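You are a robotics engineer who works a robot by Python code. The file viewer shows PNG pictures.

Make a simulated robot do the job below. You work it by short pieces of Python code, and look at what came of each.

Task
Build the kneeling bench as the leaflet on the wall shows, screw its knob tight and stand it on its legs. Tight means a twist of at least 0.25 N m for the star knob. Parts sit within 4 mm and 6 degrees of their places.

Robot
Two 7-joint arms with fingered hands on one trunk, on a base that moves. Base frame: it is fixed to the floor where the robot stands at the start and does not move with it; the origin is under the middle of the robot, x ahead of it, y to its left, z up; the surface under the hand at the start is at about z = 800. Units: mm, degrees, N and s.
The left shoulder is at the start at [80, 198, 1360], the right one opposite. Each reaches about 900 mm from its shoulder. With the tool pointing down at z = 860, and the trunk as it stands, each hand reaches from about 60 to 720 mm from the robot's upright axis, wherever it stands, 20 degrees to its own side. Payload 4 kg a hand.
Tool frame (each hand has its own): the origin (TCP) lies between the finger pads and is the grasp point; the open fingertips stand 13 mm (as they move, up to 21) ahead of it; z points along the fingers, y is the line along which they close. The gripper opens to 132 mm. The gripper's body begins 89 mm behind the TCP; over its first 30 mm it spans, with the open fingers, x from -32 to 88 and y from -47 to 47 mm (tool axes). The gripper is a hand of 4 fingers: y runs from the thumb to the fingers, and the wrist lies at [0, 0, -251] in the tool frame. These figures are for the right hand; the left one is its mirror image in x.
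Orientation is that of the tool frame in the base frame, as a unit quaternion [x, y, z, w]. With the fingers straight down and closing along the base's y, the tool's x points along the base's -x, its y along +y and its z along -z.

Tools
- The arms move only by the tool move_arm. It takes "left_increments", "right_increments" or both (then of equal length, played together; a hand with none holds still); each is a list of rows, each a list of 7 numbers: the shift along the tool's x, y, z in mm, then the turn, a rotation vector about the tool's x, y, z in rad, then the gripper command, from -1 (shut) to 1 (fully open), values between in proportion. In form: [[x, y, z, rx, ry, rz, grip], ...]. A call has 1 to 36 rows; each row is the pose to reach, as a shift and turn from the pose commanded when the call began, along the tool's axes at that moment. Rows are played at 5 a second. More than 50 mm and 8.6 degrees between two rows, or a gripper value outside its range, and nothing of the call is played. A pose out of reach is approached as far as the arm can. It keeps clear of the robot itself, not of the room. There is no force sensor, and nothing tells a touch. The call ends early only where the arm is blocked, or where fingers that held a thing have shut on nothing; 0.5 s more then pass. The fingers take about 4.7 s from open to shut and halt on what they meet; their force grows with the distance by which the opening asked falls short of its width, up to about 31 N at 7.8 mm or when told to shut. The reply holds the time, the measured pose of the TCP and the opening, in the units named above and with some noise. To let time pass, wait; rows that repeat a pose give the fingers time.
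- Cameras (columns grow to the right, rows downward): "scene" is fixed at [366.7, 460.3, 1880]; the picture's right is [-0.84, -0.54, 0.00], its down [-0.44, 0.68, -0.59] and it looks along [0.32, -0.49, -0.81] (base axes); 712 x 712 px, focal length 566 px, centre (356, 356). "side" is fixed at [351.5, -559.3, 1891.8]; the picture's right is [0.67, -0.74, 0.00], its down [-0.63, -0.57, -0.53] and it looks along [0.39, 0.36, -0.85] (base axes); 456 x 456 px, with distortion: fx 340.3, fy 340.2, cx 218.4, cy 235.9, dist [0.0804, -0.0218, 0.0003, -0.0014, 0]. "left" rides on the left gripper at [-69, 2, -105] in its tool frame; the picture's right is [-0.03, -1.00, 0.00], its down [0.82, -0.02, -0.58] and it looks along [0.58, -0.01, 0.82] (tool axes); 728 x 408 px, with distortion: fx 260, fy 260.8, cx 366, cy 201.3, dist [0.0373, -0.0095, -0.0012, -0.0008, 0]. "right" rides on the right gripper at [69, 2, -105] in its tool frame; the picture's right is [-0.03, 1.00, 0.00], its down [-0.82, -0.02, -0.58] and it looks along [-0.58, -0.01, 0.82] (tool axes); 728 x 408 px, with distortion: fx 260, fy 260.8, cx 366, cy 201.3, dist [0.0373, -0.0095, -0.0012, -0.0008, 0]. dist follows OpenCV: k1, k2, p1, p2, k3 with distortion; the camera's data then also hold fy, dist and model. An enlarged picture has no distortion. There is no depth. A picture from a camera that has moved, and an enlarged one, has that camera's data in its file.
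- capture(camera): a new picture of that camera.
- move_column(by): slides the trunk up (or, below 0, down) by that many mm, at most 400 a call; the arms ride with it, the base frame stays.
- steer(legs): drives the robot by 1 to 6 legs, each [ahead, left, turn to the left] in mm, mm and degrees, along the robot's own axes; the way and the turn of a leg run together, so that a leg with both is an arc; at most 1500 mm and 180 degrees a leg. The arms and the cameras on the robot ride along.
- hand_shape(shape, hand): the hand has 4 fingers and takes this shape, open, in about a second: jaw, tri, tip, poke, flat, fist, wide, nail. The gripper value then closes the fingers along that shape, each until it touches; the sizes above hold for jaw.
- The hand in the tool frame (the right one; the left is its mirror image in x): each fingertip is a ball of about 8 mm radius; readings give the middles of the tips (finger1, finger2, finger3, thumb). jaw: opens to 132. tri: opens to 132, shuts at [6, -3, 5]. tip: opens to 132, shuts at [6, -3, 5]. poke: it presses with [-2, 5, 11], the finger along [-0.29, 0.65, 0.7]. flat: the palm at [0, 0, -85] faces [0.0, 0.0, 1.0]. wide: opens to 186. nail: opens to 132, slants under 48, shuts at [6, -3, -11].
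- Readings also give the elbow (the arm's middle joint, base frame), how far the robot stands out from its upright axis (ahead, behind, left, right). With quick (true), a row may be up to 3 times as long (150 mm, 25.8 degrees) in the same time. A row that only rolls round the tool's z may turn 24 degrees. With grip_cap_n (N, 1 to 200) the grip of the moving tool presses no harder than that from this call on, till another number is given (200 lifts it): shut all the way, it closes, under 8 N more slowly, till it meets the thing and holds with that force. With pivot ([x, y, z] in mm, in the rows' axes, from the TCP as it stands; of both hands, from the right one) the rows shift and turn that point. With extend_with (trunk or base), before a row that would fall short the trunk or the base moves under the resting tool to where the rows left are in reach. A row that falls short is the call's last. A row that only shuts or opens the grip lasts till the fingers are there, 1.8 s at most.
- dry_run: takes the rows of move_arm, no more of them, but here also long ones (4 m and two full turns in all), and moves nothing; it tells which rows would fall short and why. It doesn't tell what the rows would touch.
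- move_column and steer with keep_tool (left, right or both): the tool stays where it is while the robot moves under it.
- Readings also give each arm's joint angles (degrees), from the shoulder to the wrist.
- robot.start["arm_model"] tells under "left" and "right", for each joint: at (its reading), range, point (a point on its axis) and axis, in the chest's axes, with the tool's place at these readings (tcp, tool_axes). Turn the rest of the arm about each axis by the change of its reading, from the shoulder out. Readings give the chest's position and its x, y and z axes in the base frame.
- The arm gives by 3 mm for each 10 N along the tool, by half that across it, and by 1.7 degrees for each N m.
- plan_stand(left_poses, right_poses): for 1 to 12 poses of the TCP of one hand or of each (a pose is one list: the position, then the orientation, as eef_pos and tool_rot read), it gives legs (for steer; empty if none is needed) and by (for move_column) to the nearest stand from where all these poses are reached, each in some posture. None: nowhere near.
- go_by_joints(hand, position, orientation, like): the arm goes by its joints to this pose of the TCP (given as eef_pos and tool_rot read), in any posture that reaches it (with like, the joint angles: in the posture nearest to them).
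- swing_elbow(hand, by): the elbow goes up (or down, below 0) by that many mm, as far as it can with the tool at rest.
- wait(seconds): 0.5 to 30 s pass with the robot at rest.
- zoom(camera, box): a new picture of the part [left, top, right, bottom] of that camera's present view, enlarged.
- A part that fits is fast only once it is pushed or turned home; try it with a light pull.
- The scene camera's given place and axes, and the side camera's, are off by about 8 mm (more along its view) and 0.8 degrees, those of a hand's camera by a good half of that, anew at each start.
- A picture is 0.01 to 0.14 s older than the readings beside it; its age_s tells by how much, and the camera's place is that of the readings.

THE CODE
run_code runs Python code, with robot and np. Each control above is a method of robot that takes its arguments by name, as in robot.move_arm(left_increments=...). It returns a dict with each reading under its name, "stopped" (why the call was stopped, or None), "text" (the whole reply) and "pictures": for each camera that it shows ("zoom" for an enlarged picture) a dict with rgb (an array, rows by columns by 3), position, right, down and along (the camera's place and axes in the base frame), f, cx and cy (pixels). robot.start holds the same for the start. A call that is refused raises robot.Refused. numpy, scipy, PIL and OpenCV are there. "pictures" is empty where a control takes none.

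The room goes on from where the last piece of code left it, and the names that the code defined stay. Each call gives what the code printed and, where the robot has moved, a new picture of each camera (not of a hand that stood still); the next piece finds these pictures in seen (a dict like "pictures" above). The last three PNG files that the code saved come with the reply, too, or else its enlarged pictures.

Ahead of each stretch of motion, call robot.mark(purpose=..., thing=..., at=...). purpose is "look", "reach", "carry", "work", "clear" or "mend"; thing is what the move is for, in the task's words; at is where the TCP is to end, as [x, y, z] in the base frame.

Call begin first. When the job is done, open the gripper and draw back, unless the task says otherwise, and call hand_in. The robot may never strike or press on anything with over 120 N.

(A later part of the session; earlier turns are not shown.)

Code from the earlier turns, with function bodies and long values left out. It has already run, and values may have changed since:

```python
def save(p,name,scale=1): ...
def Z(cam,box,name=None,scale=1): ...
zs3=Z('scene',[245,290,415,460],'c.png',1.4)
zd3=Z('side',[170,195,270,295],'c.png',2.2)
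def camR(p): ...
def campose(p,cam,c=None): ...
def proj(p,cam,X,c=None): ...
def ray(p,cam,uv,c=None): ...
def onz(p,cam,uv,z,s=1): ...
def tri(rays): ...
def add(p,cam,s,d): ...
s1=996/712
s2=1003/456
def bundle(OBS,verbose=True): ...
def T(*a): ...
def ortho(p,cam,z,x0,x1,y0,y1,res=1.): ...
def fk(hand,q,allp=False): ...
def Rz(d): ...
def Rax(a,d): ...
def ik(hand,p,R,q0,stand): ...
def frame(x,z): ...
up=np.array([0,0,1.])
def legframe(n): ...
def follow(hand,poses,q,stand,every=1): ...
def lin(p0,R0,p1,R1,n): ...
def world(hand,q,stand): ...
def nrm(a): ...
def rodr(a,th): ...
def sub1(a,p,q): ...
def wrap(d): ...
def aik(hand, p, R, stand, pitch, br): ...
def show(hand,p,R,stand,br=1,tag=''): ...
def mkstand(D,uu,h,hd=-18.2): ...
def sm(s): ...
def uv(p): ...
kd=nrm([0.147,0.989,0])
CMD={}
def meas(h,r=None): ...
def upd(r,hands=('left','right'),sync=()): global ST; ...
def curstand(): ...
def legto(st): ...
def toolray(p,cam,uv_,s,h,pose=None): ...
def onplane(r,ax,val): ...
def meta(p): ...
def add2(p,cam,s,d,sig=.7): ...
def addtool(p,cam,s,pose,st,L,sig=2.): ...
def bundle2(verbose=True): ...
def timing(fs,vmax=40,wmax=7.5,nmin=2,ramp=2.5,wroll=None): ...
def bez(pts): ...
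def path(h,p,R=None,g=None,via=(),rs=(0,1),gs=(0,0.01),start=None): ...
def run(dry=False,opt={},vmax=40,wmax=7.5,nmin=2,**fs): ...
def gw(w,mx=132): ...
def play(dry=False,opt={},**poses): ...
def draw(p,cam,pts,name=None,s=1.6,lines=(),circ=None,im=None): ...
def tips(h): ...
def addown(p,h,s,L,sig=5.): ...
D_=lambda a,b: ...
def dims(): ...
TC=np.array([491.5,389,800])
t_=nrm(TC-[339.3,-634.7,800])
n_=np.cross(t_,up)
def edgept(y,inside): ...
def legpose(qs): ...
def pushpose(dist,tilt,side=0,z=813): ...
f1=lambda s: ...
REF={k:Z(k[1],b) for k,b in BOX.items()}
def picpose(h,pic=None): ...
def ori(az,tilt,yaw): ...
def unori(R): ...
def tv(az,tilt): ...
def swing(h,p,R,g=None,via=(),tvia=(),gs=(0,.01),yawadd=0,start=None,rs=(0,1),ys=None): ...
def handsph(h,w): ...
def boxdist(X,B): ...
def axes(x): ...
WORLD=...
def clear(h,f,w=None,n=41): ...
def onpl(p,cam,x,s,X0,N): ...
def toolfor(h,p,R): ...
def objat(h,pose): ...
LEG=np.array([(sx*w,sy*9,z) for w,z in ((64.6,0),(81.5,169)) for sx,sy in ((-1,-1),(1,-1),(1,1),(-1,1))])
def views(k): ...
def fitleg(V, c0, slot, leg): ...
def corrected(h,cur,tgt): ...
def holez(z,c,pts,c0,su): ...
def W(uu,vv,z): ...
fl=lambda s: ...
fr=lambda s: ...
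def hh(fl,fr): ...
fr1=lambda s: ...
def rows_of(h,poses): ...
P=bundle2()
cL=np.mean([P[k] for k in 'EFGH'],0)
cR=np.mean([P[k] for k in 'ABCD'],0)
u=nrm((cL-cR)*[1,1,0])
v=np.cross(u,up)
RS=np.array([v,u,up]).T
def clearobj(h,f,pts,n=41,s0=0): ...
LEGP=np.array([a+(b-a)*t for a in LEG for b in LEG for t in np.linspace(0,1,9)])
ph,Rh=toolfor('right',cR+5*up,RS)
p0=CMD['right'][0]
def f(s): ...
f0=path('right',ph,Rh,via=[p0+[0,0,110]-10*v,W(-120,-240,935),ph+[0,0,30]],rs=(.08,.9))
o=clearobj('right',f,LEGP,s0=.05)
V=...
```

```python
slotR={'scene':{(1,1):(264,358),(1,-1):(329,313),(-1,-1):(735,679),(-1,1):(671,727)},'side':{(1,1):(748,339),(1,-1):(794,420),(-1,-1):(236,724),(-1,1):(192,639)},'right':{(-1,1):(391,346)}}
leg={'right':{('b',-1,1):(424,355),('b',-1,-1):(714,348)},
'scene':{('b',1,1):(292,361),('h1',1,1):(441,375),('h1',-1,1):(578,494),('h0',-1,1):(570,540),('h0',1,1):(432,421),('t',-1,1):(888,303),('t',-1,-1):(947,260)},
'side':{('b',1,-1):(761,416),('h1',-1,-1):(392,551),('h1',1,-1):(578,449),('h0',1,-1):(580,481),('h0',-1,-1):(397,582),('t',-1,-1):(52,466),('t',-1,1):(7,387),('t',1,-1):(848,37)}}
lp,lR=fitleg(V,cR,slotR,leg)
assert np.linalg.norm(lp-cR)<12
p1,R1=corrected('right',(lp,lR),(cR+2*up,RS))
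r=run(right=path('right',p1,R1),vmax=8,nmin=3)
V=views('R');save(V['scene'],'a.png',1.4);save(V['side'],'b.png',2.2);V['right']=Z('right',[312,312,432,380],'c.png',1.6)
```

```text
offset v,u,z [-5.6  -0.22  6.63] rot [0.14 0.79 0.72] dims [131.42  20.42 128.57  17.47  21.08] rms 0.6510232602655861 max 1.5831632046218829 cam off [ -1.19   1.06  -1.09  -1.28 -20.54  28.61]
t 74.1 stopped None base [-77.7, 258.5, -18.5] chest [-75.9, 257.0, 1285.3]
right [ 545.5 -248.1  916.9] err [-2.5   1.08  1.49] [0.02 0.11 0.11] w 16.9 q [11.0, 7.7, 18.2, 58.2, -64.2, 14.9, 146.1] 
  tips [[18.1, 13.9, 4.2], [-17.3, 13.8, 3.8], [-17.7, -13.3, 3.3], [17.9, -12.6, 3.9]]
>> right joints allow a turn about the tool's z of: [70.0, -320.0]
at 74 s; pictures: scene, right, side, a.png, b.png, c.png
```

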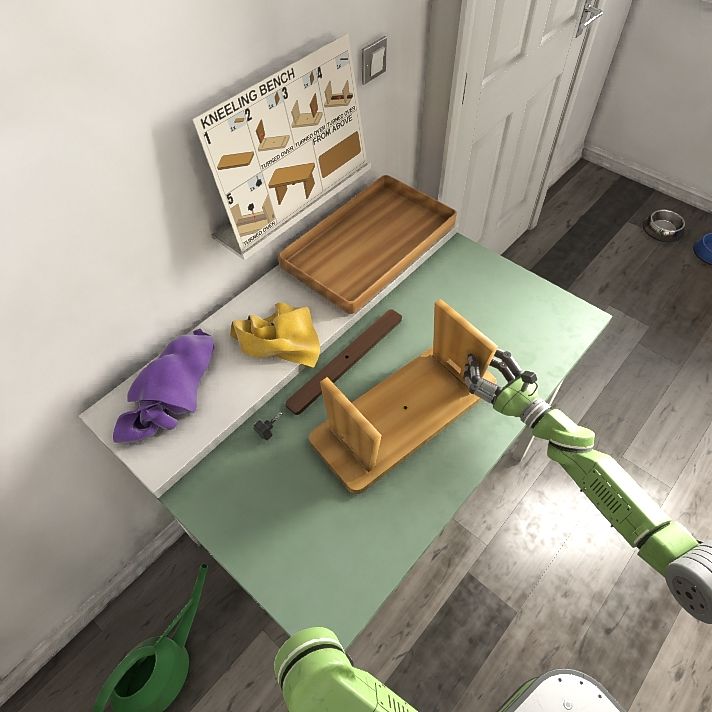

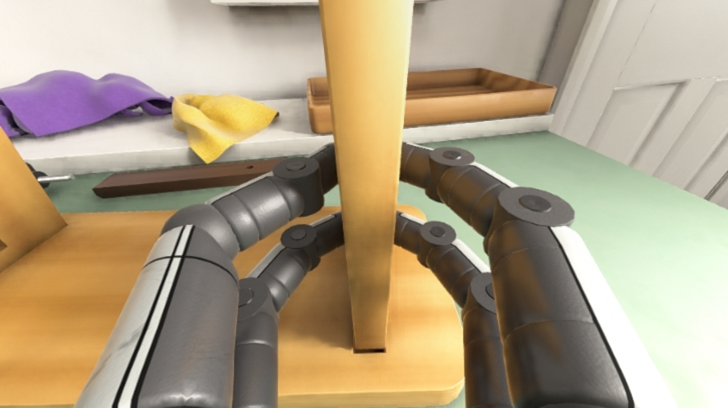

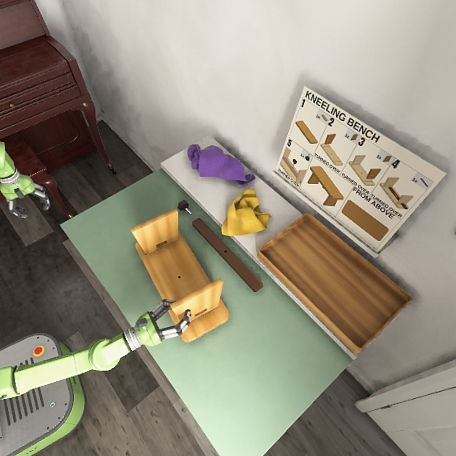

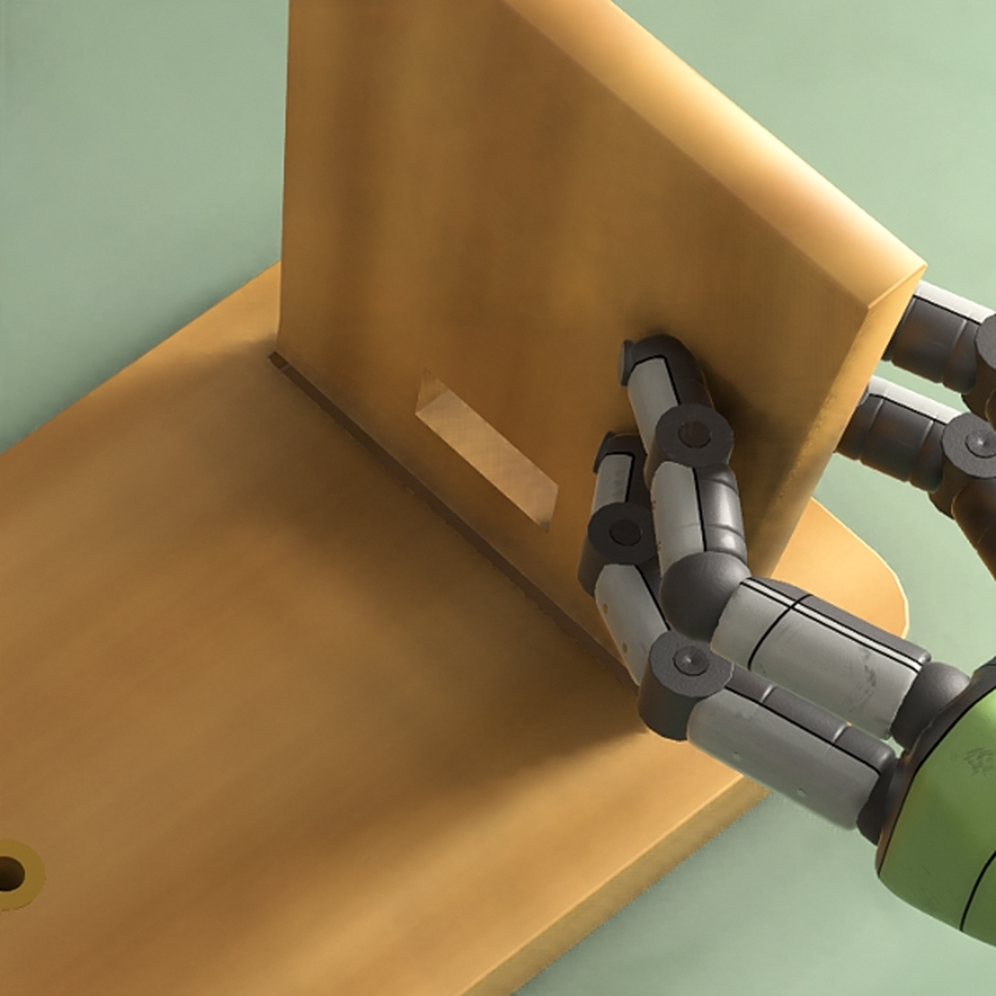

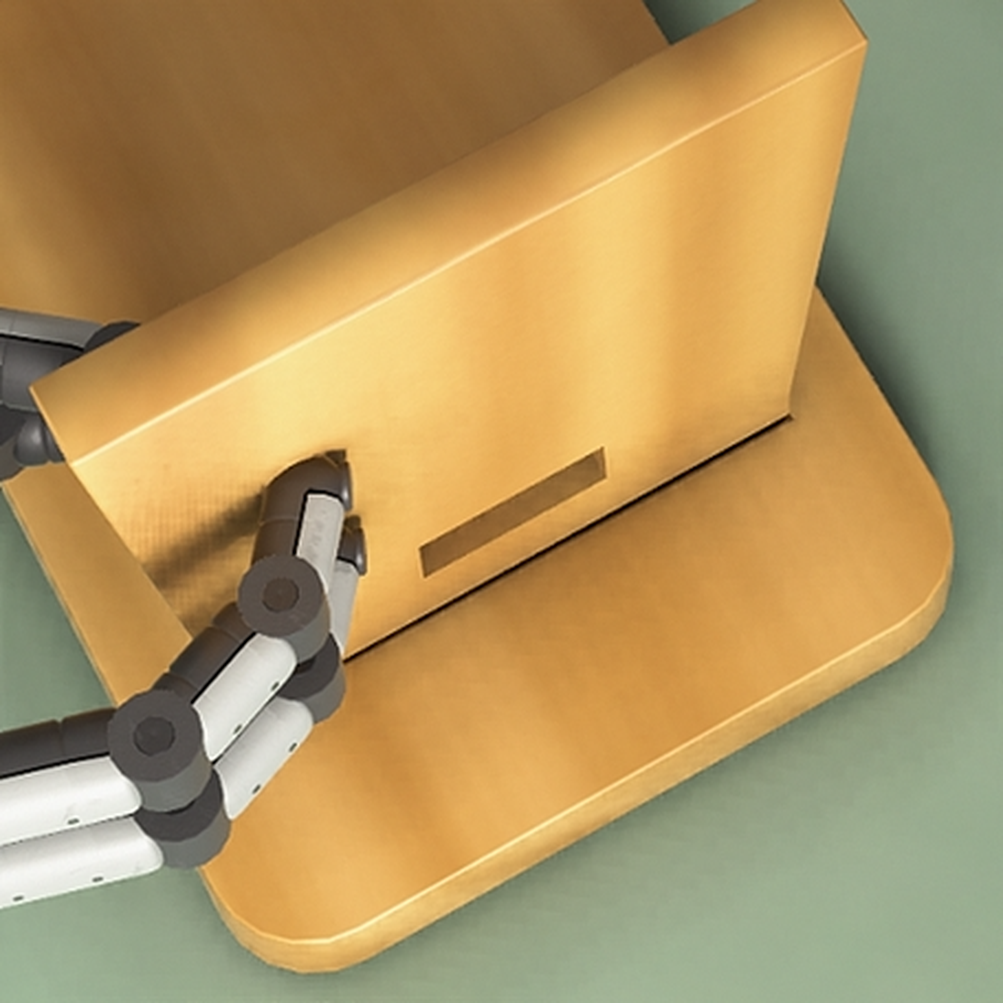

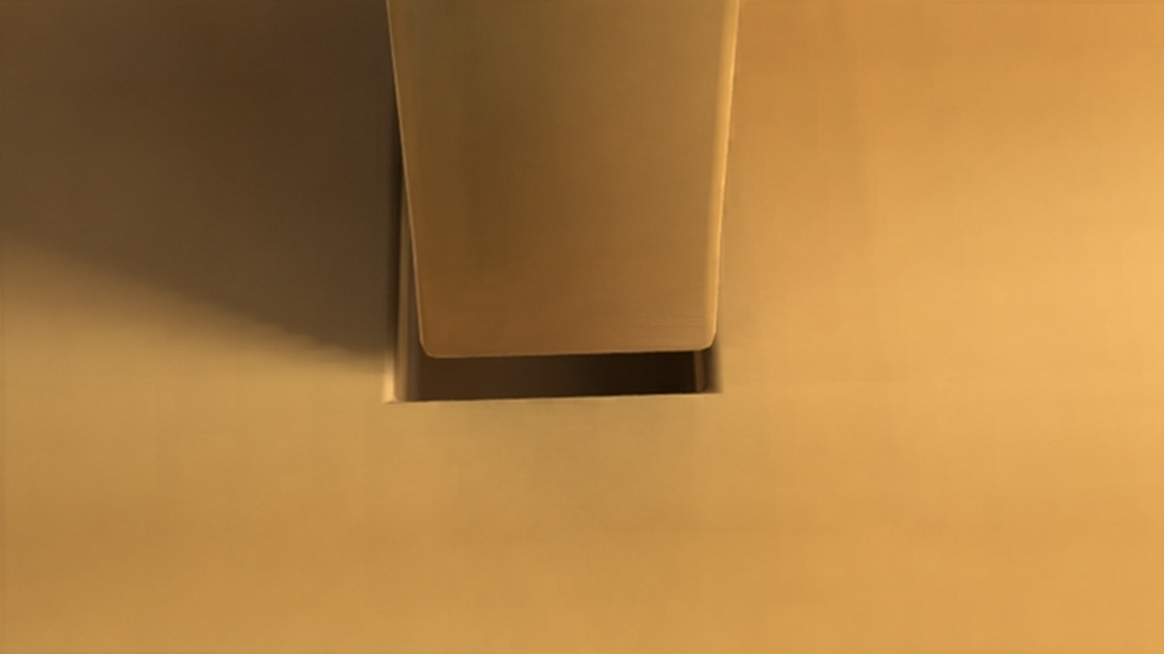

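```python
sl=dict(slotR);sl['right']={(-1,1):(381,408),(-1,-1):(723,397)}
leg={'right':{('b',-1,1):(423,358),('b',-1,-1):(714,349)},
'scene':{('b',1,1):(275,350),('h1',1,1):(424,367),('h1',-1,1):(560,487),('h0',-1,1):(551,534),('h0',1,1):(415,413),('t',-1,1):(868,308),('t',-1,-1):(927,265)},
'side':{('b',1,-1):(788,413),('h1',-1,-1):(418,547),('h1',1,-1):(604,446),('h0',1,-1):(606,477),('h0',-1,-1):(423,579),('t',-1,-1):(72,464),('t',-1,1):(28,385),('t',1,-1):(868,41)}}
lp,lR=fitleg(V,cR,sl,leg)
assert np.linalg.norm((lp-cR)[:2])<2.5
R_=CMD['right'][1];base=CMD['right'][0]+(cR-lp)
robot.mark(purpose='work',thing='right leg: press into its slot',at=(base-9*up).tolist())
r=play(right=[(base+z*up,R_,-1) for z in (1.8,0.6,-1,-3.5,-6.5,-9,-11)])
V=views('R');save(V['scene'],'a.png',1.4);save(V['side'],'b.png',2.2);V['right']=Z('right',[312,312,432,380],'c.png',1.6)
```

```text
offset v,u,z [ 0.24 -0.82  2.66] rot [0.04 0.05 0.25] dims [131.45  20.68 128.87  17.62  21.28] rms 0.7459143707908726 max 1.987408311417198 cam off [-1.17  1.01 -1.08 -1.07 -6.47 34.87]
t 75.9 stopped None base [-77.6, 258.4, -18.5] chest [-76.6, 256.2, 1283.6]
right [ 548.  -247.7  904.9] err [-0.03  0.63  3.15] [-0.24 -0.01  0.19] w 16.8 q [10.8, 11.4, 11.9, 59.0, -57.0, 15.9, 138.0] 
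  tips [[18.1, 13.9, 4.2], [-17.3, 13.8, 3.8], [-17.7, -13.3, 3.3], [17.9, -12.6, 3.9]]
>> right joints allow a turn about the tool's z of: [70.0, -310.0]
at 76 s; pictures: scene, right, side, a.png, b.png, c.png
```

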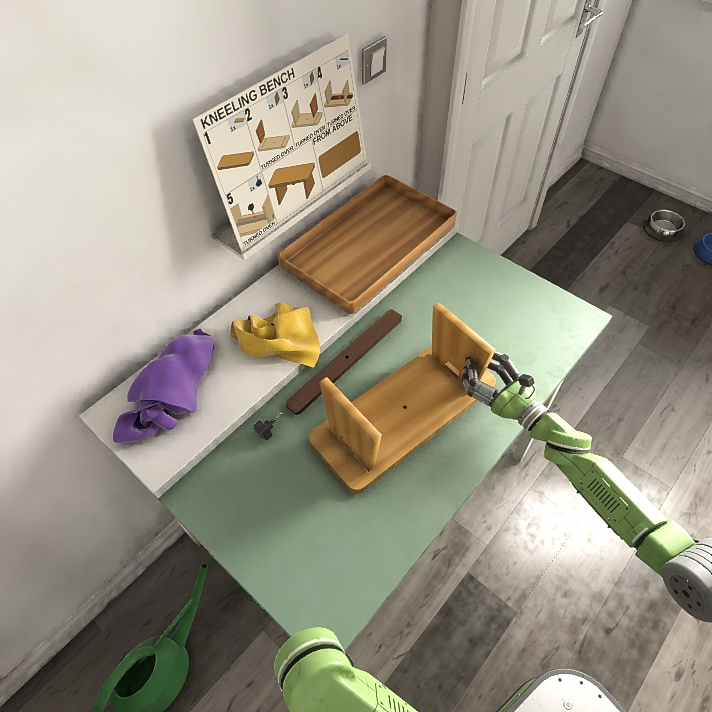

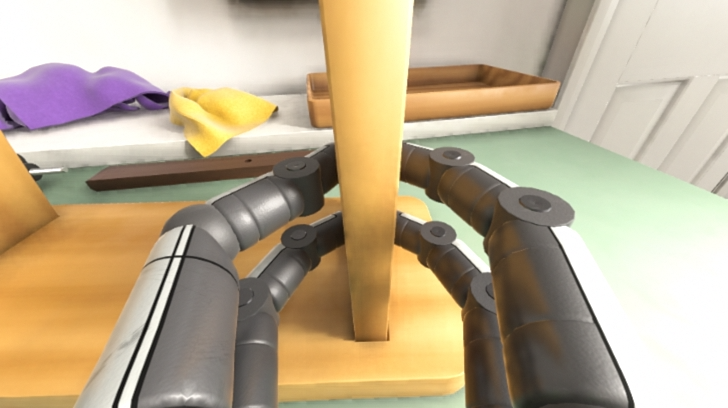

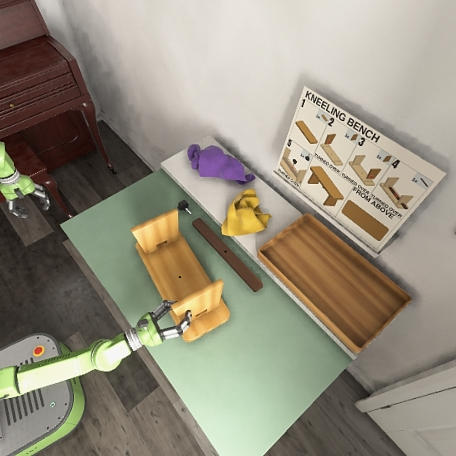

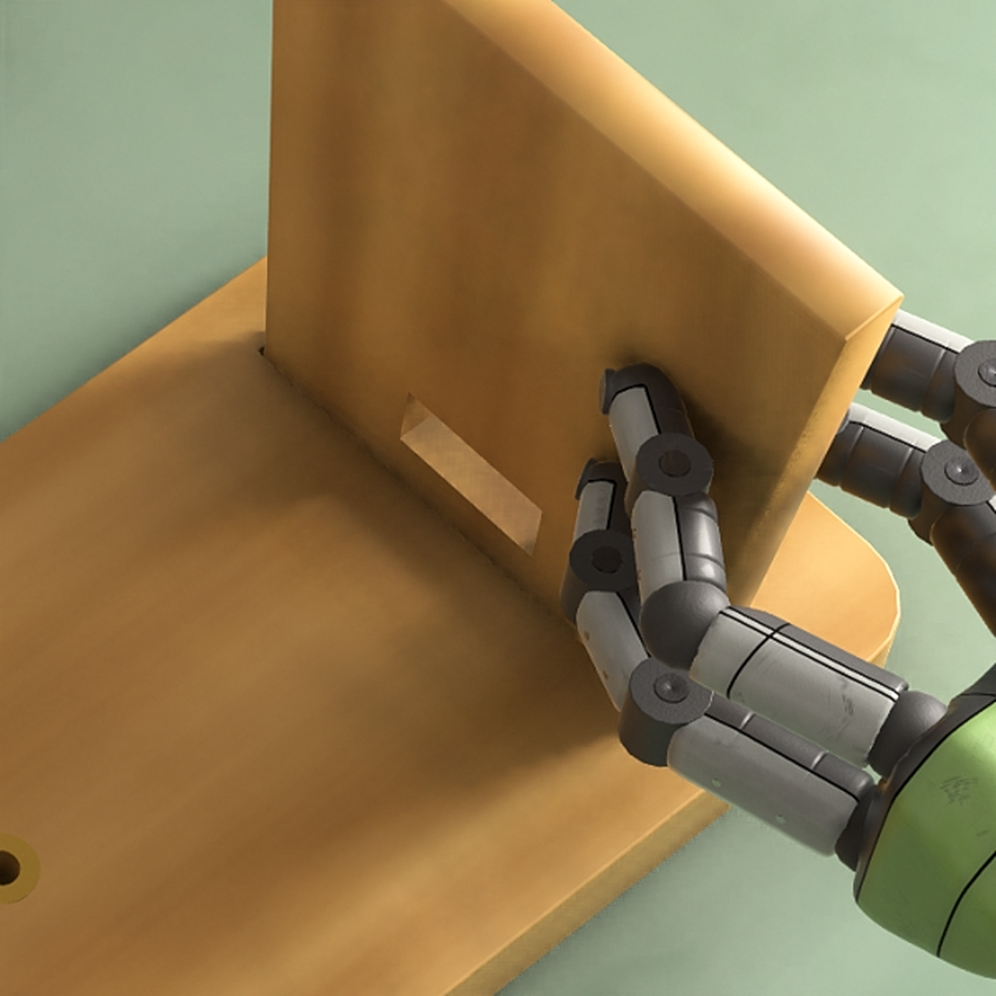

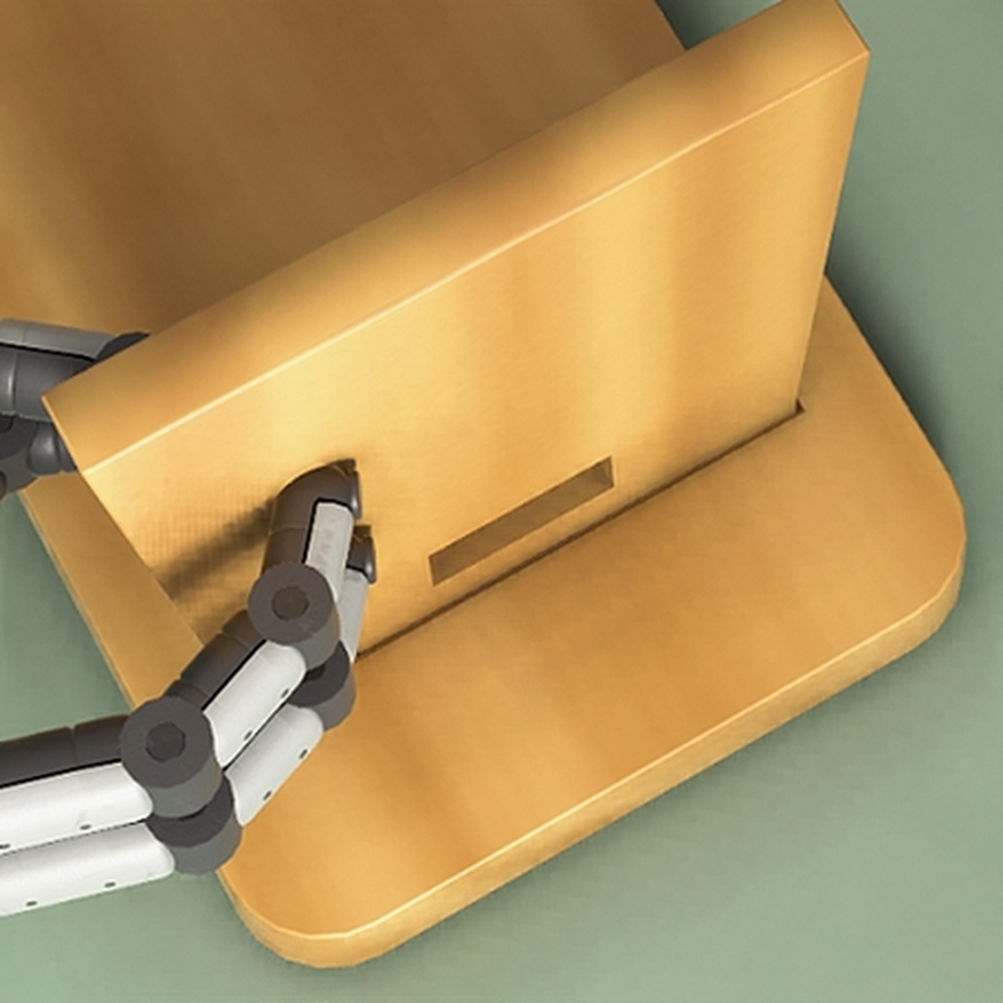

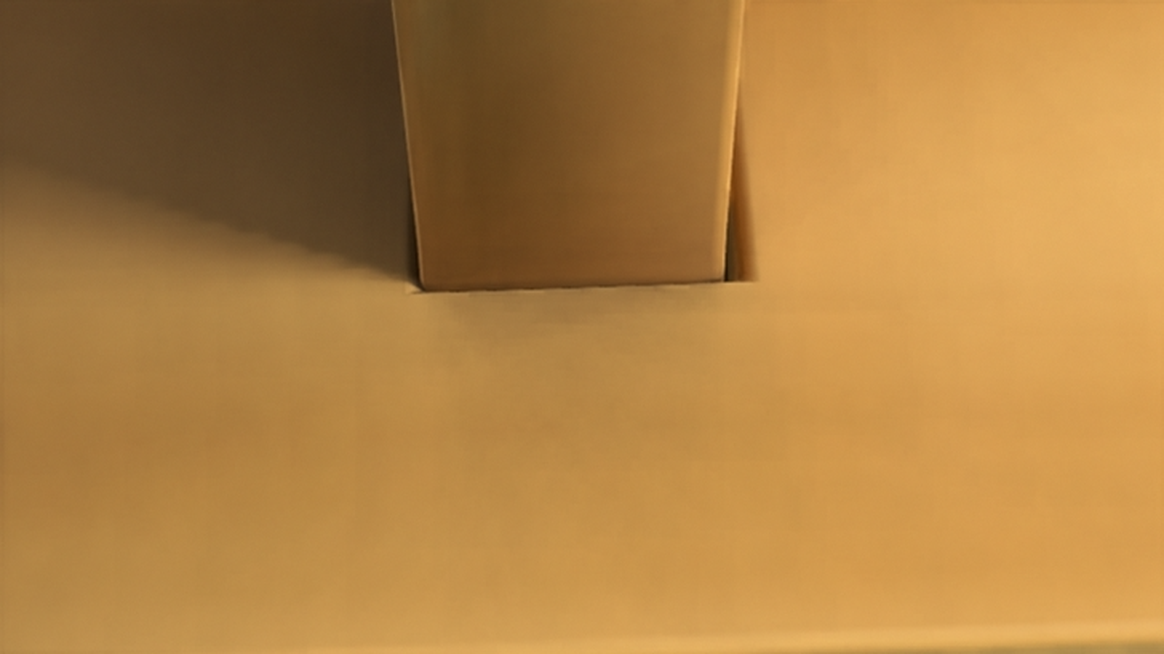

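```python
r=play(right=[(base+z*up,R_,-1) for z in (-12.5,-14,-14,-11,-8,-6)])
V=views('R');save(V['scene'],'a.png',1.4);V['right']=Z('right',[312,312,432,380],'c.png',1.6)
zt=Z('side',[215,225,295,305],'b.png',2.2)
```

```text
t 77.3 stopped None base [-77.7, 258.5, -18.5] chest [-75.8, 256.8, 1284.3]
right [ 545.5 -247.8  906.3] err [-2.53  0.53 -0.45] [0.04 0.19 0.29] w 16.8 q [11.0, 10.1, 13.8, 58.8, -59.1, 15.7, 140.4] 
  tips [[18.1, 13.9, 4.2], [-17.3, 13.8, 3.8], [-17.7, -13.3, 3.3], [17.9, -12.6, 3.9]]
>> right joints allow a turn about the tool's z of: [70.0, -320.0]
at 77 s; pictures: scene, right, side, a.png, c.png, b.png
```

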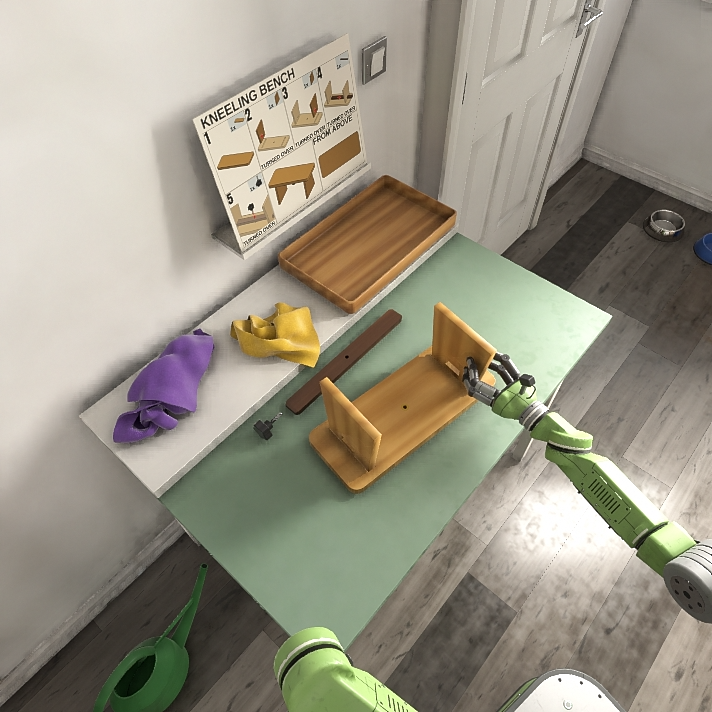

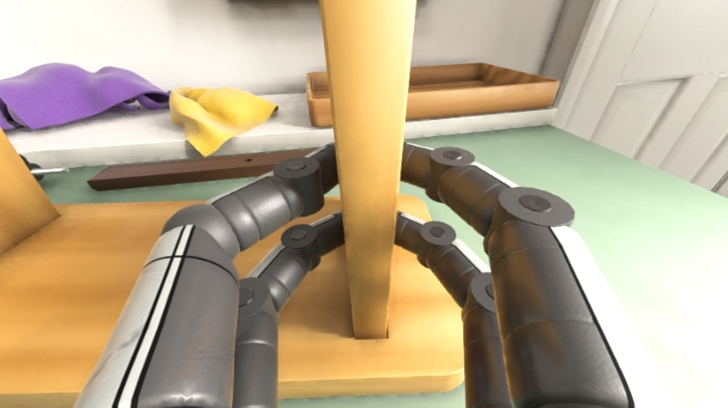

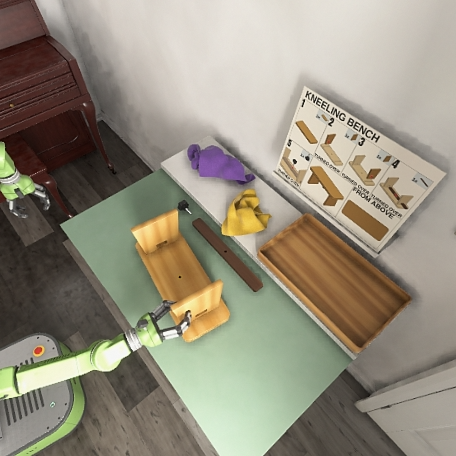

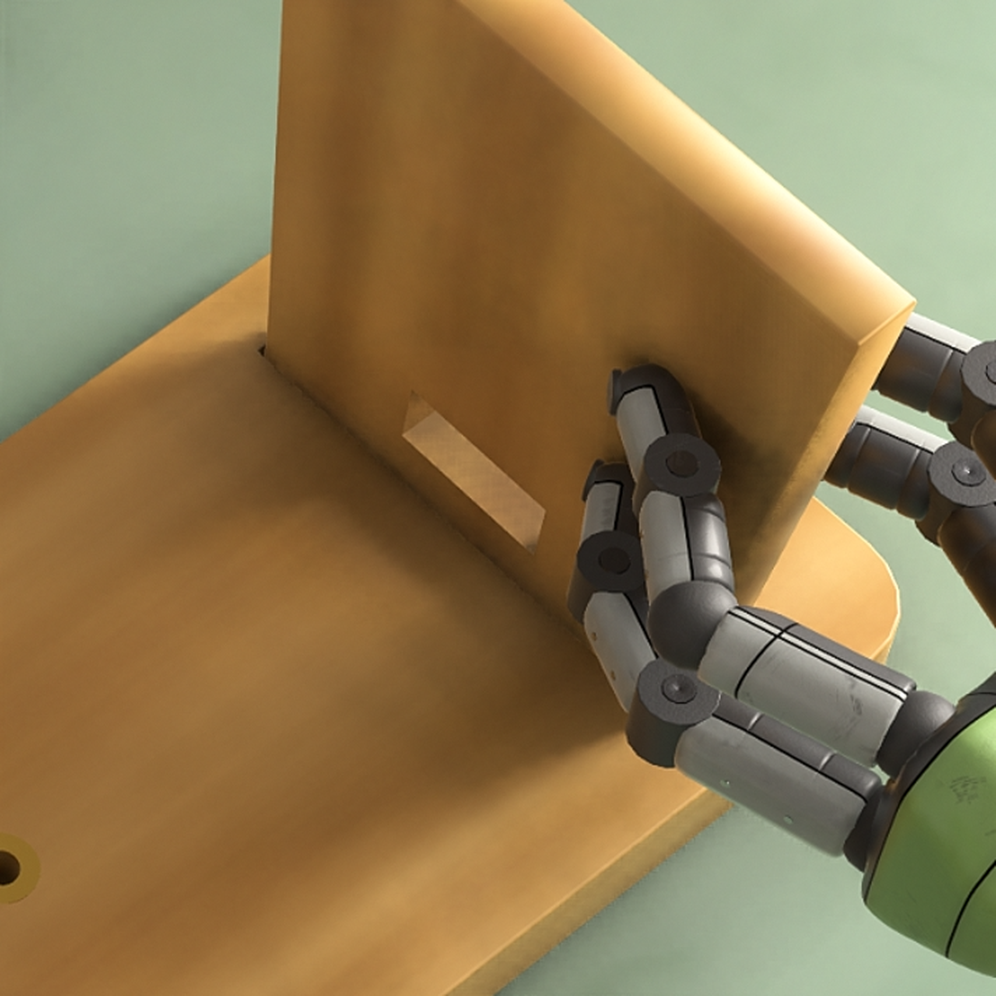

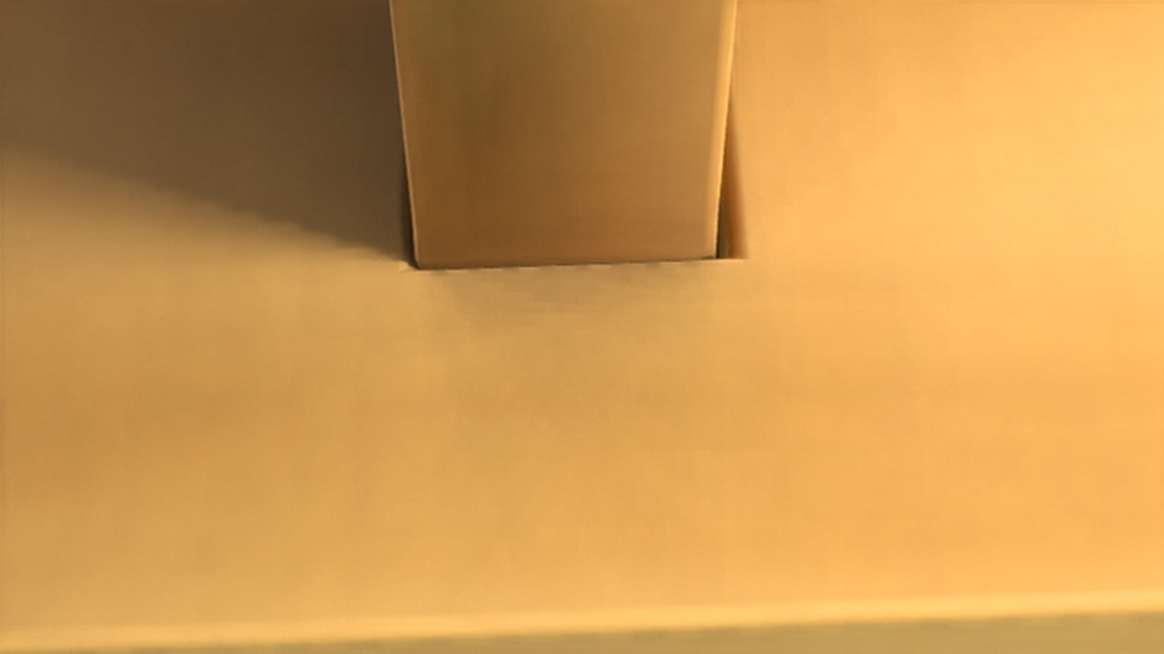

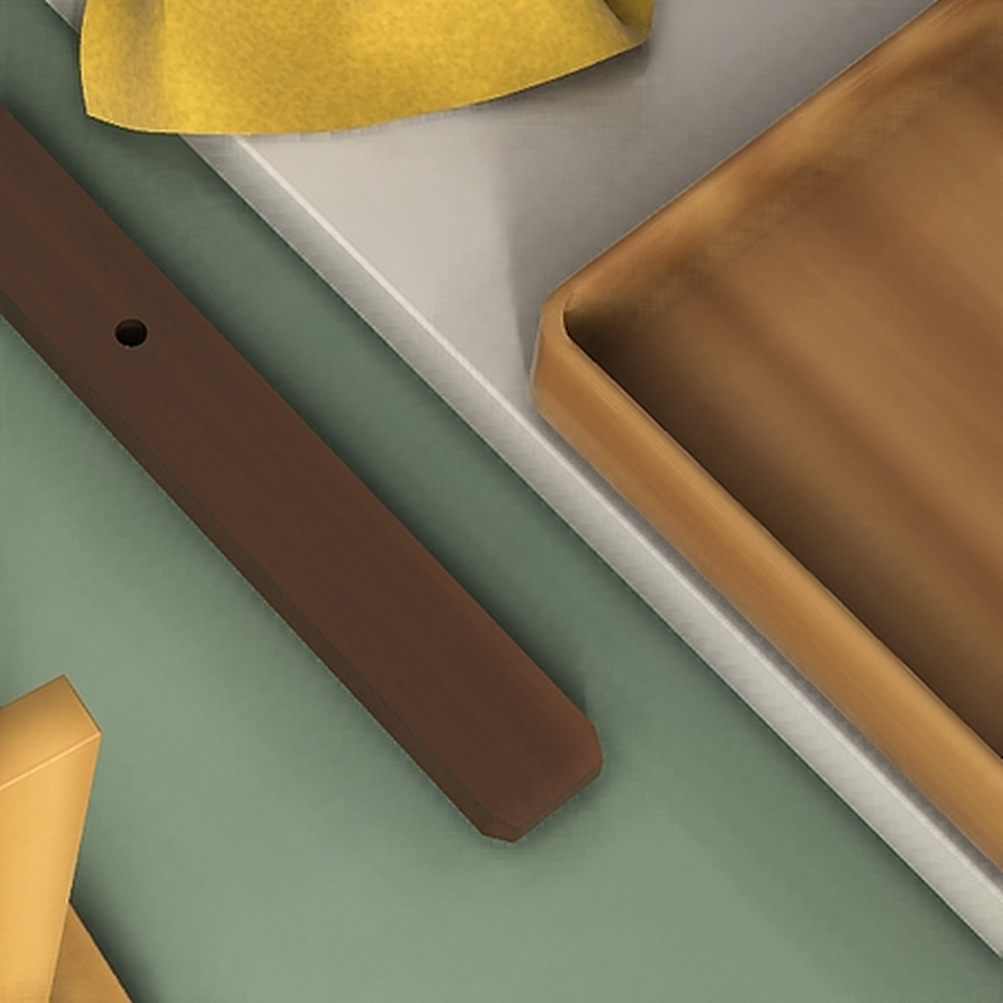

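```python
r=play(right=[(base+z*up,R_,-1) for z in (-8.5,-10.5)]+[(base-10.5*up,R_,gw(56))])
X,e=T((zt,'side',s2,(555,335)),(zs3,'scene',s1,(620,76)));print('tray corner',X,e,(X-TC)@n_,(X-TC)@t_)
print('tray edge',[(onz(zt,'side',x,X[2],s2)-TC)@n_ for x in ((700,488),(1000,785))])
Xc,e=T((zt,'side',s2,(88,117)),(zs3,'scene',s1,(404,454)));print('cloth tip',Xc,e,(Xc-TC)@n_,(Xc-TC)@t_)
print('bh',P['bh'])
B=np.array([onz(zt,'side',x,z,s2) for x,z in (((597,726),817.5),((603,760),814.5),((514,828),814.5),((483,820),817.5),((131,332),817.5))]+[onz(zd3,'side',x,z,s2) for x,z in (((220,270),814.5),((288,228),814.5),((306,231),817.5))]);print(B)
be0=(B[1]+B[2])/2;be1=(B[5]+B[6])/2;bd=nrm(be1-be0);print(np.linalg.norm(be1-be0),bd,(be0+be1)/2,np.linalg.norm(B[0]-B[3]),(be0-TC)@n_,(be0-TC)@t_)
```

```text
t 79.2 stopped None base [-77.7, 258.4, -18.5] chest [-76.5, 256.5, 1284.5]
right [ 545.9 -247.9  904.1] err [-2.13  0.43  1.85] [-0.17 -0.1   0.13] w 55.7 q [10.9, 11.1, 12.1, 59.0, -57.0, 16.2, 138.0] 
  tips [[17.7, 34.9, 5.0], [-18.6, 36.1, 5.2], [-17.6, -34.6, 5.3], [18.0, -36.1, 5.4]]
>> right joints allow a turn about the tool's z of: [70.0, -310.0]
tray corner [ 878.08 -274.64  869.19] [1.2789400231322428, 1.278940023132296] 479.97063297830397 -599.5754456882509
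tray edge [np.float64(476.29473073926385), np.float64(475.8630559588016)]
cloth tip [ 872.39 -105.92  809.38] [0.3315426084057748, 0.3315426084058869] 449.53238074806666 -433.52496608155496
bh [ 821.48 -168.17  816.58]
[[ 813.72 -346.05  817.5 ]
 [ 808.1  -352.98  814.5 ]
 [ 776.02 -347.37  814.5 ]
 [ 771.02 -340.24  817.5 ]
 [ 821.19 -168.08  817.5 ]
 [ 834.07   16.18  814.5 ]
 [ 865.92   10.42  814.5 ]
 [ 868.14    2.67  817.5 ]]
368.0575546012297 [0.16 0.99 0.  ] [ 821.03 -168.44  814.5 ] 43.09833729915674 405.99480391584575 -686.9355423612196
at 79 s; pictures: scene, right, side
```

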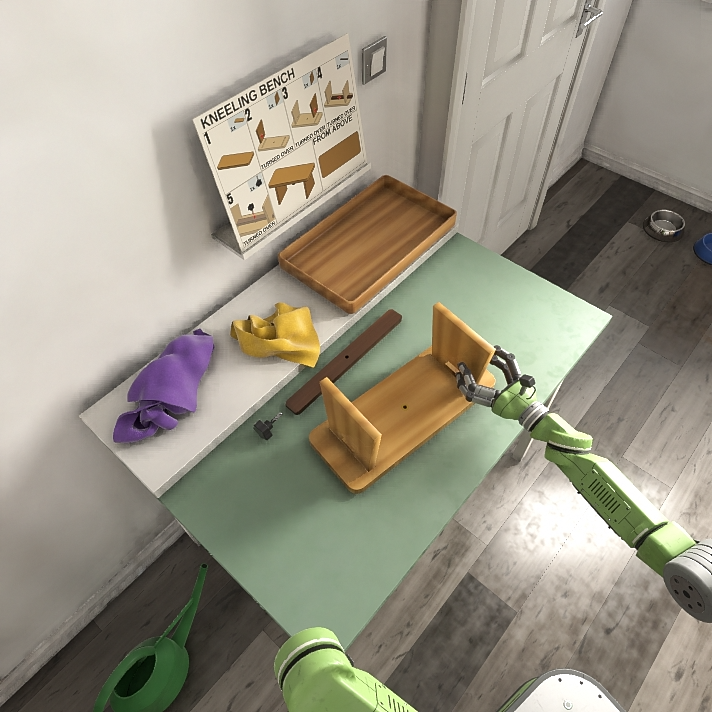

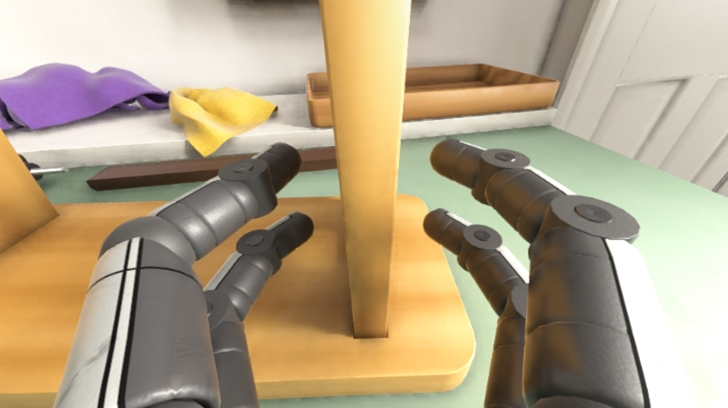

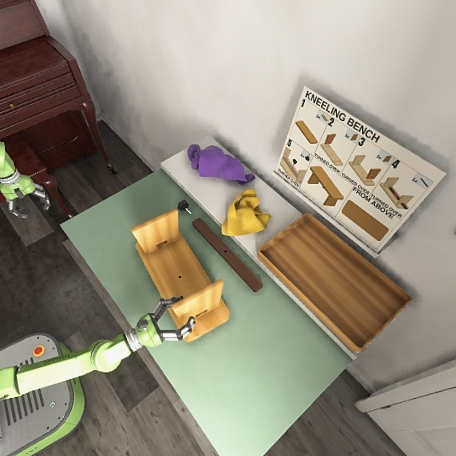

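```python
bc=np.array([821.2,-168.3,809.]);bn=np.cross(bd,up)
WORLD['legR']=(cR+2.5*v+(84.5-9)*up,RS,np.array([81.5,9,84.5]))
WORLD['tray']=(TC+600*n_-810*t_+45*up,axes(n_),np.array([127,218,25.]))
def armclear(h,q,st):
    a,b,pts=fk(h,q,True);Rb=Rz(st[2]);pts=pts@Rb.T+[st[0],st[1],st[3]]
    X=[pts[2],pts[3],(pts[2]+pts[3])/2]+[pts[4]+(pts[5]-pts[4])*t for t in np.linspace(-.2,1,7)];rad=np.array([60,60,50]+[48]*7)
    return {k:round(float((boxdist(np.array(X),WORLD[k])-rad).min())) for k in ('legL','legR','table')},round(pts[3][2])
def show2(h,p,R,st,tag=''):
    o=[(pt,)+aik(h,p,R,st,pt,1) for pt in range(-60,90,2)];ok=[x for x in o if x[2]>0]
    if not ok: print(tag,'none');return
    b=max(ok,key=lambda x:x[2]);print(tag,(ok[0][0],ok[-1][0]),np.round(b[1]),round(b[2]),'lowest elbow',armclear(h,ok[0][1],st))
gb=bc-136*bd;gb[2]=815;Rb_=frame(-bd,-up);print(uv(gb))
kc=P['ktip']+54.5*kd
for D,uu,h in ((430,0,1320),(440,0,1340),(470,0,1300)):
    st=mkstand(D,uu,h,-18.5);print(D,uu,h)
    show2('right',gb,Rb_,st,'bar')
    for x in (-495,-221): show2('right',W(x,0,851),frame(-u,-up),st,'bar%d'%x)
    for x,z in ((-62,851),(20,851),(20,910)): show2('left',W(x,0,z),frame(-u,-up),st,'Lbar%d'%x)
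    show2('left',kc+18*kd,frame(-kd,-up),st,'knob');show2('left',W(0,-5,900),frame(-up,v),st,'knob ins')
    show2('right',W(0,0,882),frame(-v,-up),st,'screw')
    show2('right',W(-150,0,930),frame(-v,-up),st,'flip0');show2('right',W(-150,40,890),frame(up,v),st,'flip1')
```

```text
[-123.  214.]
430 0 1320
bar (2, 14) [ -8.  47.  -3.  43. 146. 107. -35.] 18 lowest elbow ({'legL': 245, 'legR': 40, 'table': 218}, 1113)
bar-495 (-20, 4) [ 40.   3.  44.  57. 132. 131. -88.] 32 lowest elbow ({'legL': 410, 'legR': 153, 'table': 169}, 1032)
bar-221 (-28, -4) [  3. -27.  62.  71. 130. 135. -54.] 29 lowest elbow ({'legL': 313, 'legR': 40, 'table': 140}, 991)
Lbar-62 (-22, 4) [-36.  -6.  52.  58. 132. 131. -11.] 32 lowest elbow ({'legL': 74, 'legR': 95, 'table': 161}, 1022)
Lbar20 (-26, -2) [-26. -19.  62.  61. 132. 131. -21.] 32 lowest elbow ({'legL': 39, 'legR': 152, 'table': 141}, 1001)
Lbar20 (-28, -12) [-26. -22.  74.  57. 124. 142. -29.] 21 lowest elbow ({'legL': 73, 'legR': 190, 'table': 190}, 1050)
knob (-12, 8) [ 11.  23.  15.  61. 136. 124. -45.] 28 lowest elbow ({'legL': 48, 'legR': 327, 'table': 175}, 1047)
knob ins (12, 38) [-64. -27.  16.  89.  63.  77.  -8.] 39 lowest elbow ({'legL': 170, 'legR': 178, 'table': 58}, 999)
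screw (-28, -6) [-30. -16.  64.  60. 127. 138.  67.] 26 lowest elbow ({'legL': 158, 'legR': 61, 'table': 168}, 1022)
flip0 (-28, -18) [ -8. -31.  79.  66. 117. 151.  35.] 13 lowest elbow ({'legL': 290, 'legR': 90, 'table': 217}, 1070)
flip1 (16, 34) [-19. -38.  18.  93.  40.  30.  38.] 28 lowest elbow ({'legL': 271, 'legR': 84, 'table': 43}, 1009)
440 0 1340
bar (12, 24) [ -8.  55.  -5.  28. 152.  93. -29.] 12 lowest elbow ({'legL': 249, 'legR': 61, 'table': 218}, 1165)
bar-495 (-16, 6) [ 39.  12.  26.  67. 132. 131. -87.] 32 lowest elbow ({'legL': 415, 'legR': 163, 'table': 186}, 1053)
bar-221 (-24, 0) [  3. -22.  55.  71. 132. 131. -51.] 32 lowest elbow ({'legL': 315, 'legR': 46, 'table': 157}, 1011)
Lbar-62 (-18, 6) [-35.   2.  37.  65. 132. 131. -12.] 32 lowest elbow ({'legL': 82, 'legR': 95, 'table': 177}, 1042)
Lbar20 (-22, 4) [-26. -12.  49.  67. 132. 131. -21.] 32 lowest elbow ({'legL': 48, 'legR': 152, 'table': 161}, 1021)
Lbar20 (-28, -8) [-26. -18.  69.  58. 127. 138. -26.] 26 lowest elbow ({'legL': 74, 'legR': 190, 'table': 190}, 1050)
knob (-6, 12) [ 11.  29.   7.  60. 140. 118. -41.] 24 lowest elbow ({'legL': 62, 'legR': 335, 'table': 201}, 1079)
knob ins (14, 42) [-62. -27.  19.  81.  61.  75.  -3.] 39 lowest elbow ({'legL': 171, 'legR': 178, 'table': 58}, 1009)
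screw (-26, 0) [-29. -15.  63.  55. 132. 131.  71.] 32 lowest elbow ({'legL': 159, 'legR': 67, 'table': 176}, 1032)
flip0 (-28, -14) [ -8. -27.  73.  66. 121. 146.  39.] 18 lowest elbow ({'legL': 290, 'legR': 90, 'table': 217}, 1070)
flip1 (20, 46) [-18. -32.  11.  91.  35.  31.  42.] 34 lowest elbow ({'legL': 271, 'legR': 84, 'table': 43}, 1028)
470 0 1300
bar none
bar-495 (-20, 2) [ 37.  11.  43.  51. 132. 131. -85.] 32 lowest elbow ({'legL': 424, 'legR': 168, 'table': 170}, 1032)
bar-221 (-28, -4) [  3. -20.  66.  59. 130. 135. -53.] 29 lowest elbow ({'legL': 314, 'legR': 40, 'table': 140}, 991)
Lbar-62 (-24, 2) [-33.   2.  52.  50. 132. 131. -14.] 32 lowest elbow ({'legL': 81, 'legR': 95, 'table': 151}, 1011)
Lbar20 (-26, 0) [-24. -11.  64.  51. 132. 131. -23.] 31 lowest elbow ({'legL': 45, 'legR': 152, 'table': 142}, 1001)
Lbar20 (-28, -12) [-24. -13.  75.  47. 124. 142. -31.] 20 lowest elbow ({'legL': 77, 'legR': 188, 'table': 190}, 1050)
knob (-8, 8) [ 10.  34.  11.  53. 138. 121. -42.] 26 lowest elbow ({'legL': 59, 'legR': 336, 'table': 192}, 1068)
knob ins (6, 32) [-56. -26.  19.  89.  67.  66.  -8.] 40 lowest elbow ({'legL': 176, 'legR': 178, 'table': 58}, 968)
screw (-28, -4) [-27.  -8.  65.  51. 127. 138.  64.] 26 lowest elbow ({'legL': 157, 'legR': 67, 'table': 168}, 1022)
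flip0 (-28, -18) [ -7. -21.  81.  54. 117. 151.  34.] 13 lowest elbow ({'legL': 289, 'legR': 90, 'table': 217}, 1070)
flip1 (10, 36) [-15. -34.  18.  94.  46.  22.  34.] 32 lowest elbow ({'legL': 271, 'legR': 84, 'table': 43}, 978)
at 79 s; pictures: none, as the robot has not moved
```

```python
S3=mkstand(430,0,1320,-18.5);p0,R0=CMD['right']
pk=W(40,-165,897)
f=swing('right',pk,Rb_,via=[p0-125*v,p0-135*v+60*u],tvia=[(-45,70),(-60,25)],rs=(.33,1))
for s in np.linspace(0,1,13): show('right',*f(s)[:2],curstand())
c_=clear('right',f);clear('right',lambda s:f(.15+.85*s))
if run(True,right=f) and c_>8:
    robot.mark(purpose='clear',thing='right leg',at=pk.tolist())
    r=run(right=f)
    zA=Z('scene',[295,290,505,500],'a.png',1.4);zB=Z('side',[110,205,250,345],'b.png',2.2)
```

```text
[ 548. -248.  902.] pitch (9, 24) best 12 [ 11.   5.  29.  44. -46.  19. 125.] 42
 [ 521. -238.  902.] pitch (6, 24) best 12 [ 12.  -5.  39.  44. -48.  20. 127.] 42
 [ 499. -227.  902.] pitch (6, 27) best 12 [ 12. -12.  45.  45. -49.  20. 127.] 43
 [ 482. -215.  902.] pitch (3, 27) best 12 [ 12. -18.  48.  47. -48.  20. 127.] 45
 [ 469. -201.  902.] pitch (3, 27) best 12 [ 10. -23.  52.  49. -45.  18. 124.] 43
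 [ 460. -186.  902.] pitch (-6, 21) best 6 [  4. -32.  62.  54. 139.   7. -48.] 25
 [ 455. -169.  902.] pitch (-15, 9) best 0 [ -3. -35.  69.  56. 137.  31. -52.] 26
 [ 454. -151.  901.] pitch (-21, 3) best -21 [ -8.  -5.  18.  98. 135.  70. -69.] 29
 [ 456. -131.  901.] pitch (-27, -3) best -27 [-10.   4.  15.  97. 128.  93. -70.] 36
 [ 461. -109.  900.] pitch (-30, -6) best -27 [-11.   6.  31.  80. 124. 110. -68.] 40
 [468. -85. 899.] pitch (-30, -3) best -24 [-11.  11.  40.  63. 124. 121. -64.] 40
 [478. -59. 898.] pitch (-27, -6) best -18 [-11.  19.  46.  44. 128. 126. -55.] 36
 [490. -30. 897.] pitch (-21, -3) best -15 [-11.  32.  34.  40. 131. 133. -47.] 31
{'table': (44.6, 0.0, [-40.0, 0.0, -120.0]), 'seat': (47.9, 0.0, [-18.0, -47.0, -50.0]), 'legR': (15.5, 0.12, [18.0, 36.0, 5.0])}
{'table': (46.6, 0.0, [-40.0, 0.0, -120.0]), 'legR': (15.5, 0.0, [-18.0, 36.0, 5.0])}
rows [21] ['right hand would fall short: row 13, 14, 15, 16, 17, 18, 19, 20, 21 (row 13: joint 7 at its end (1 is at the shoulder); short by 5.0 mm and 3.0 degrees; another posture of the arm reaches the last pose; with extend_with the robot looks for a place from which the rows are in reach)']
at 79 s; pictures: scene, side
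```

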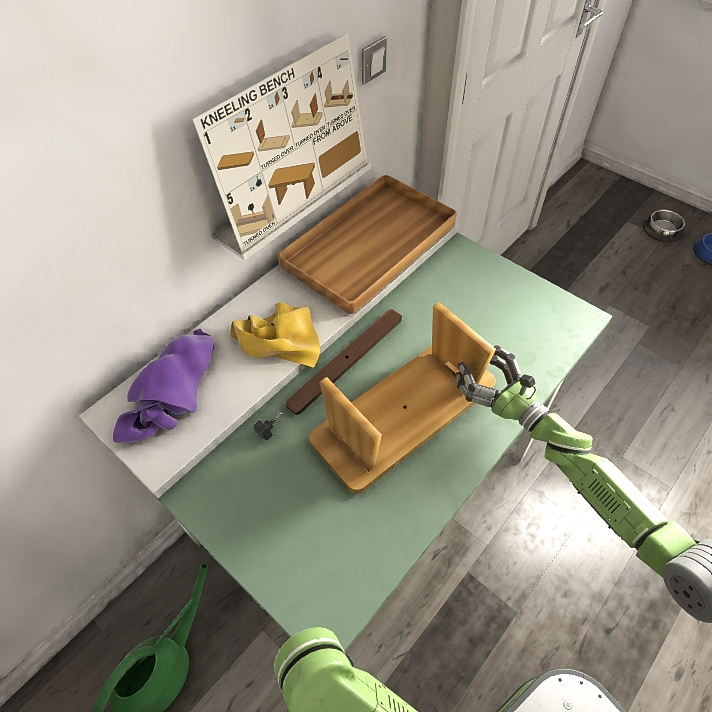

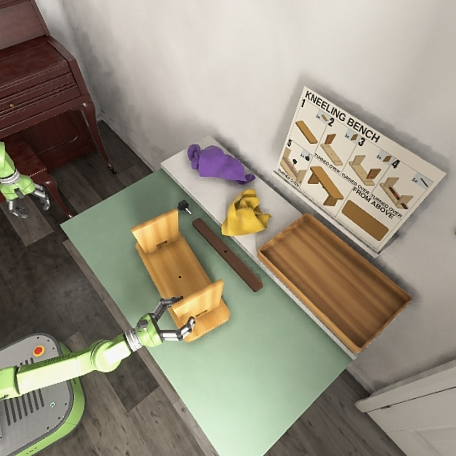

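```python
for tvia in ([(-38,97),(-55,40)],[(-42,105),(-58,50)]):
    f=swing('right',pk,Rb_,via=[p0-125*v,p0-135*v+70*u],tvia=tvia,rs=(.3,1))
    for s in np.linspace(.3,1,11): show('right',*f(s)[:2],curstand())
    c_=clear('right',f)
    if run(True,right=f) and c_>8:
        robot.mark(purpose='clear',thing='right leg',at=pk.tolist())
        r=run(right=f)
        zA=Z('scene',[295,290,505,500],'a.png',1.4);zB=Z('side',[110,205,250,345],'b.png',2.2)
        break
```

```text
[ 474. -205.  902.] pitch (3, 27) best 12 [ 11. -21.  50.  49. -46.  19. 125.] 45
 [ 465. -192.  902.] pitch (3, 27) best 6 [  5. -17.  33.  69.  -1.   6.  90.] 49
 [ 459. -178.  902.] pitch (0, 27) best 3 [  0. -20.  33.  73.  94.  11.  -3.] 46
 [ 456. -164.  902.] pitch (-6, 18) best -3 [ -5. -18.  29.  83. 119.  26. -31.] 45
 [ 455. -148.  901.] pitch (-12, 12) best -6 [ -9. -24.  44.  76. 123.  41. -37.] 41
 [ 457. -131.  901.] pitch (-18, 6) best -9 [-12. -26.  57.  68. 126.  57. -40.] 38
 [ 460. -113.  900.] pitch (-24, 0) best -24 [-14.  -1.  20.  94. 126.  86. -55.] 38
 [465. -94. 900.] pitch (-30, -3) best -27 [-14.   5.  26.  86. 123. 105. -57.] 41
 [472. -74. 899.] pitch (-30, -3) best -27 [-14.  14.  28.  75. 122. 121. -58.] 42
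 [481. -53. 898.] pitch (-27, -6) best -21 [-12.  19.  39.  53. 126. 128. -53.] 36
 [490. -30. 897.] pitch (-21, -3) best -15 [-11.  32.  34.  40. 131. 133. -47.] 31
{'table': (44.6, 0.0, [-40.0, 0.0, -120.0]), 'seat': (47.9, 0.0, [-18.0, -47.0, -50.0]), 'legR': (15.0, 0.15, [-18.0, 36.0, 5.0])}
rows [21] ['every row is in reach']
t 85.3 stopped None base [-77.7, 258.5, -18.5] chest [-75.3, 257.2, 1433.1]
right [491.9 -41.9 887.1] err [  1.63 -11.44  -9.9 ] [  8.56 -12.87  16.32] w 55.4 q [-4.2, 26.2, 44.5, 1.1, 35.4, -75.1, 173.7] 
  tips [[18.1, 36.0, 4.9], [-18.6, 36.1, 5.2], [-17.6, -34.6, 5.3], [18.0, -36.1, 5.4]]
>> right joints allow a turn about the tool's z of: [220.0, -130.0]
at 85 s; pictures: scene, right, side, a.png, b.png
```

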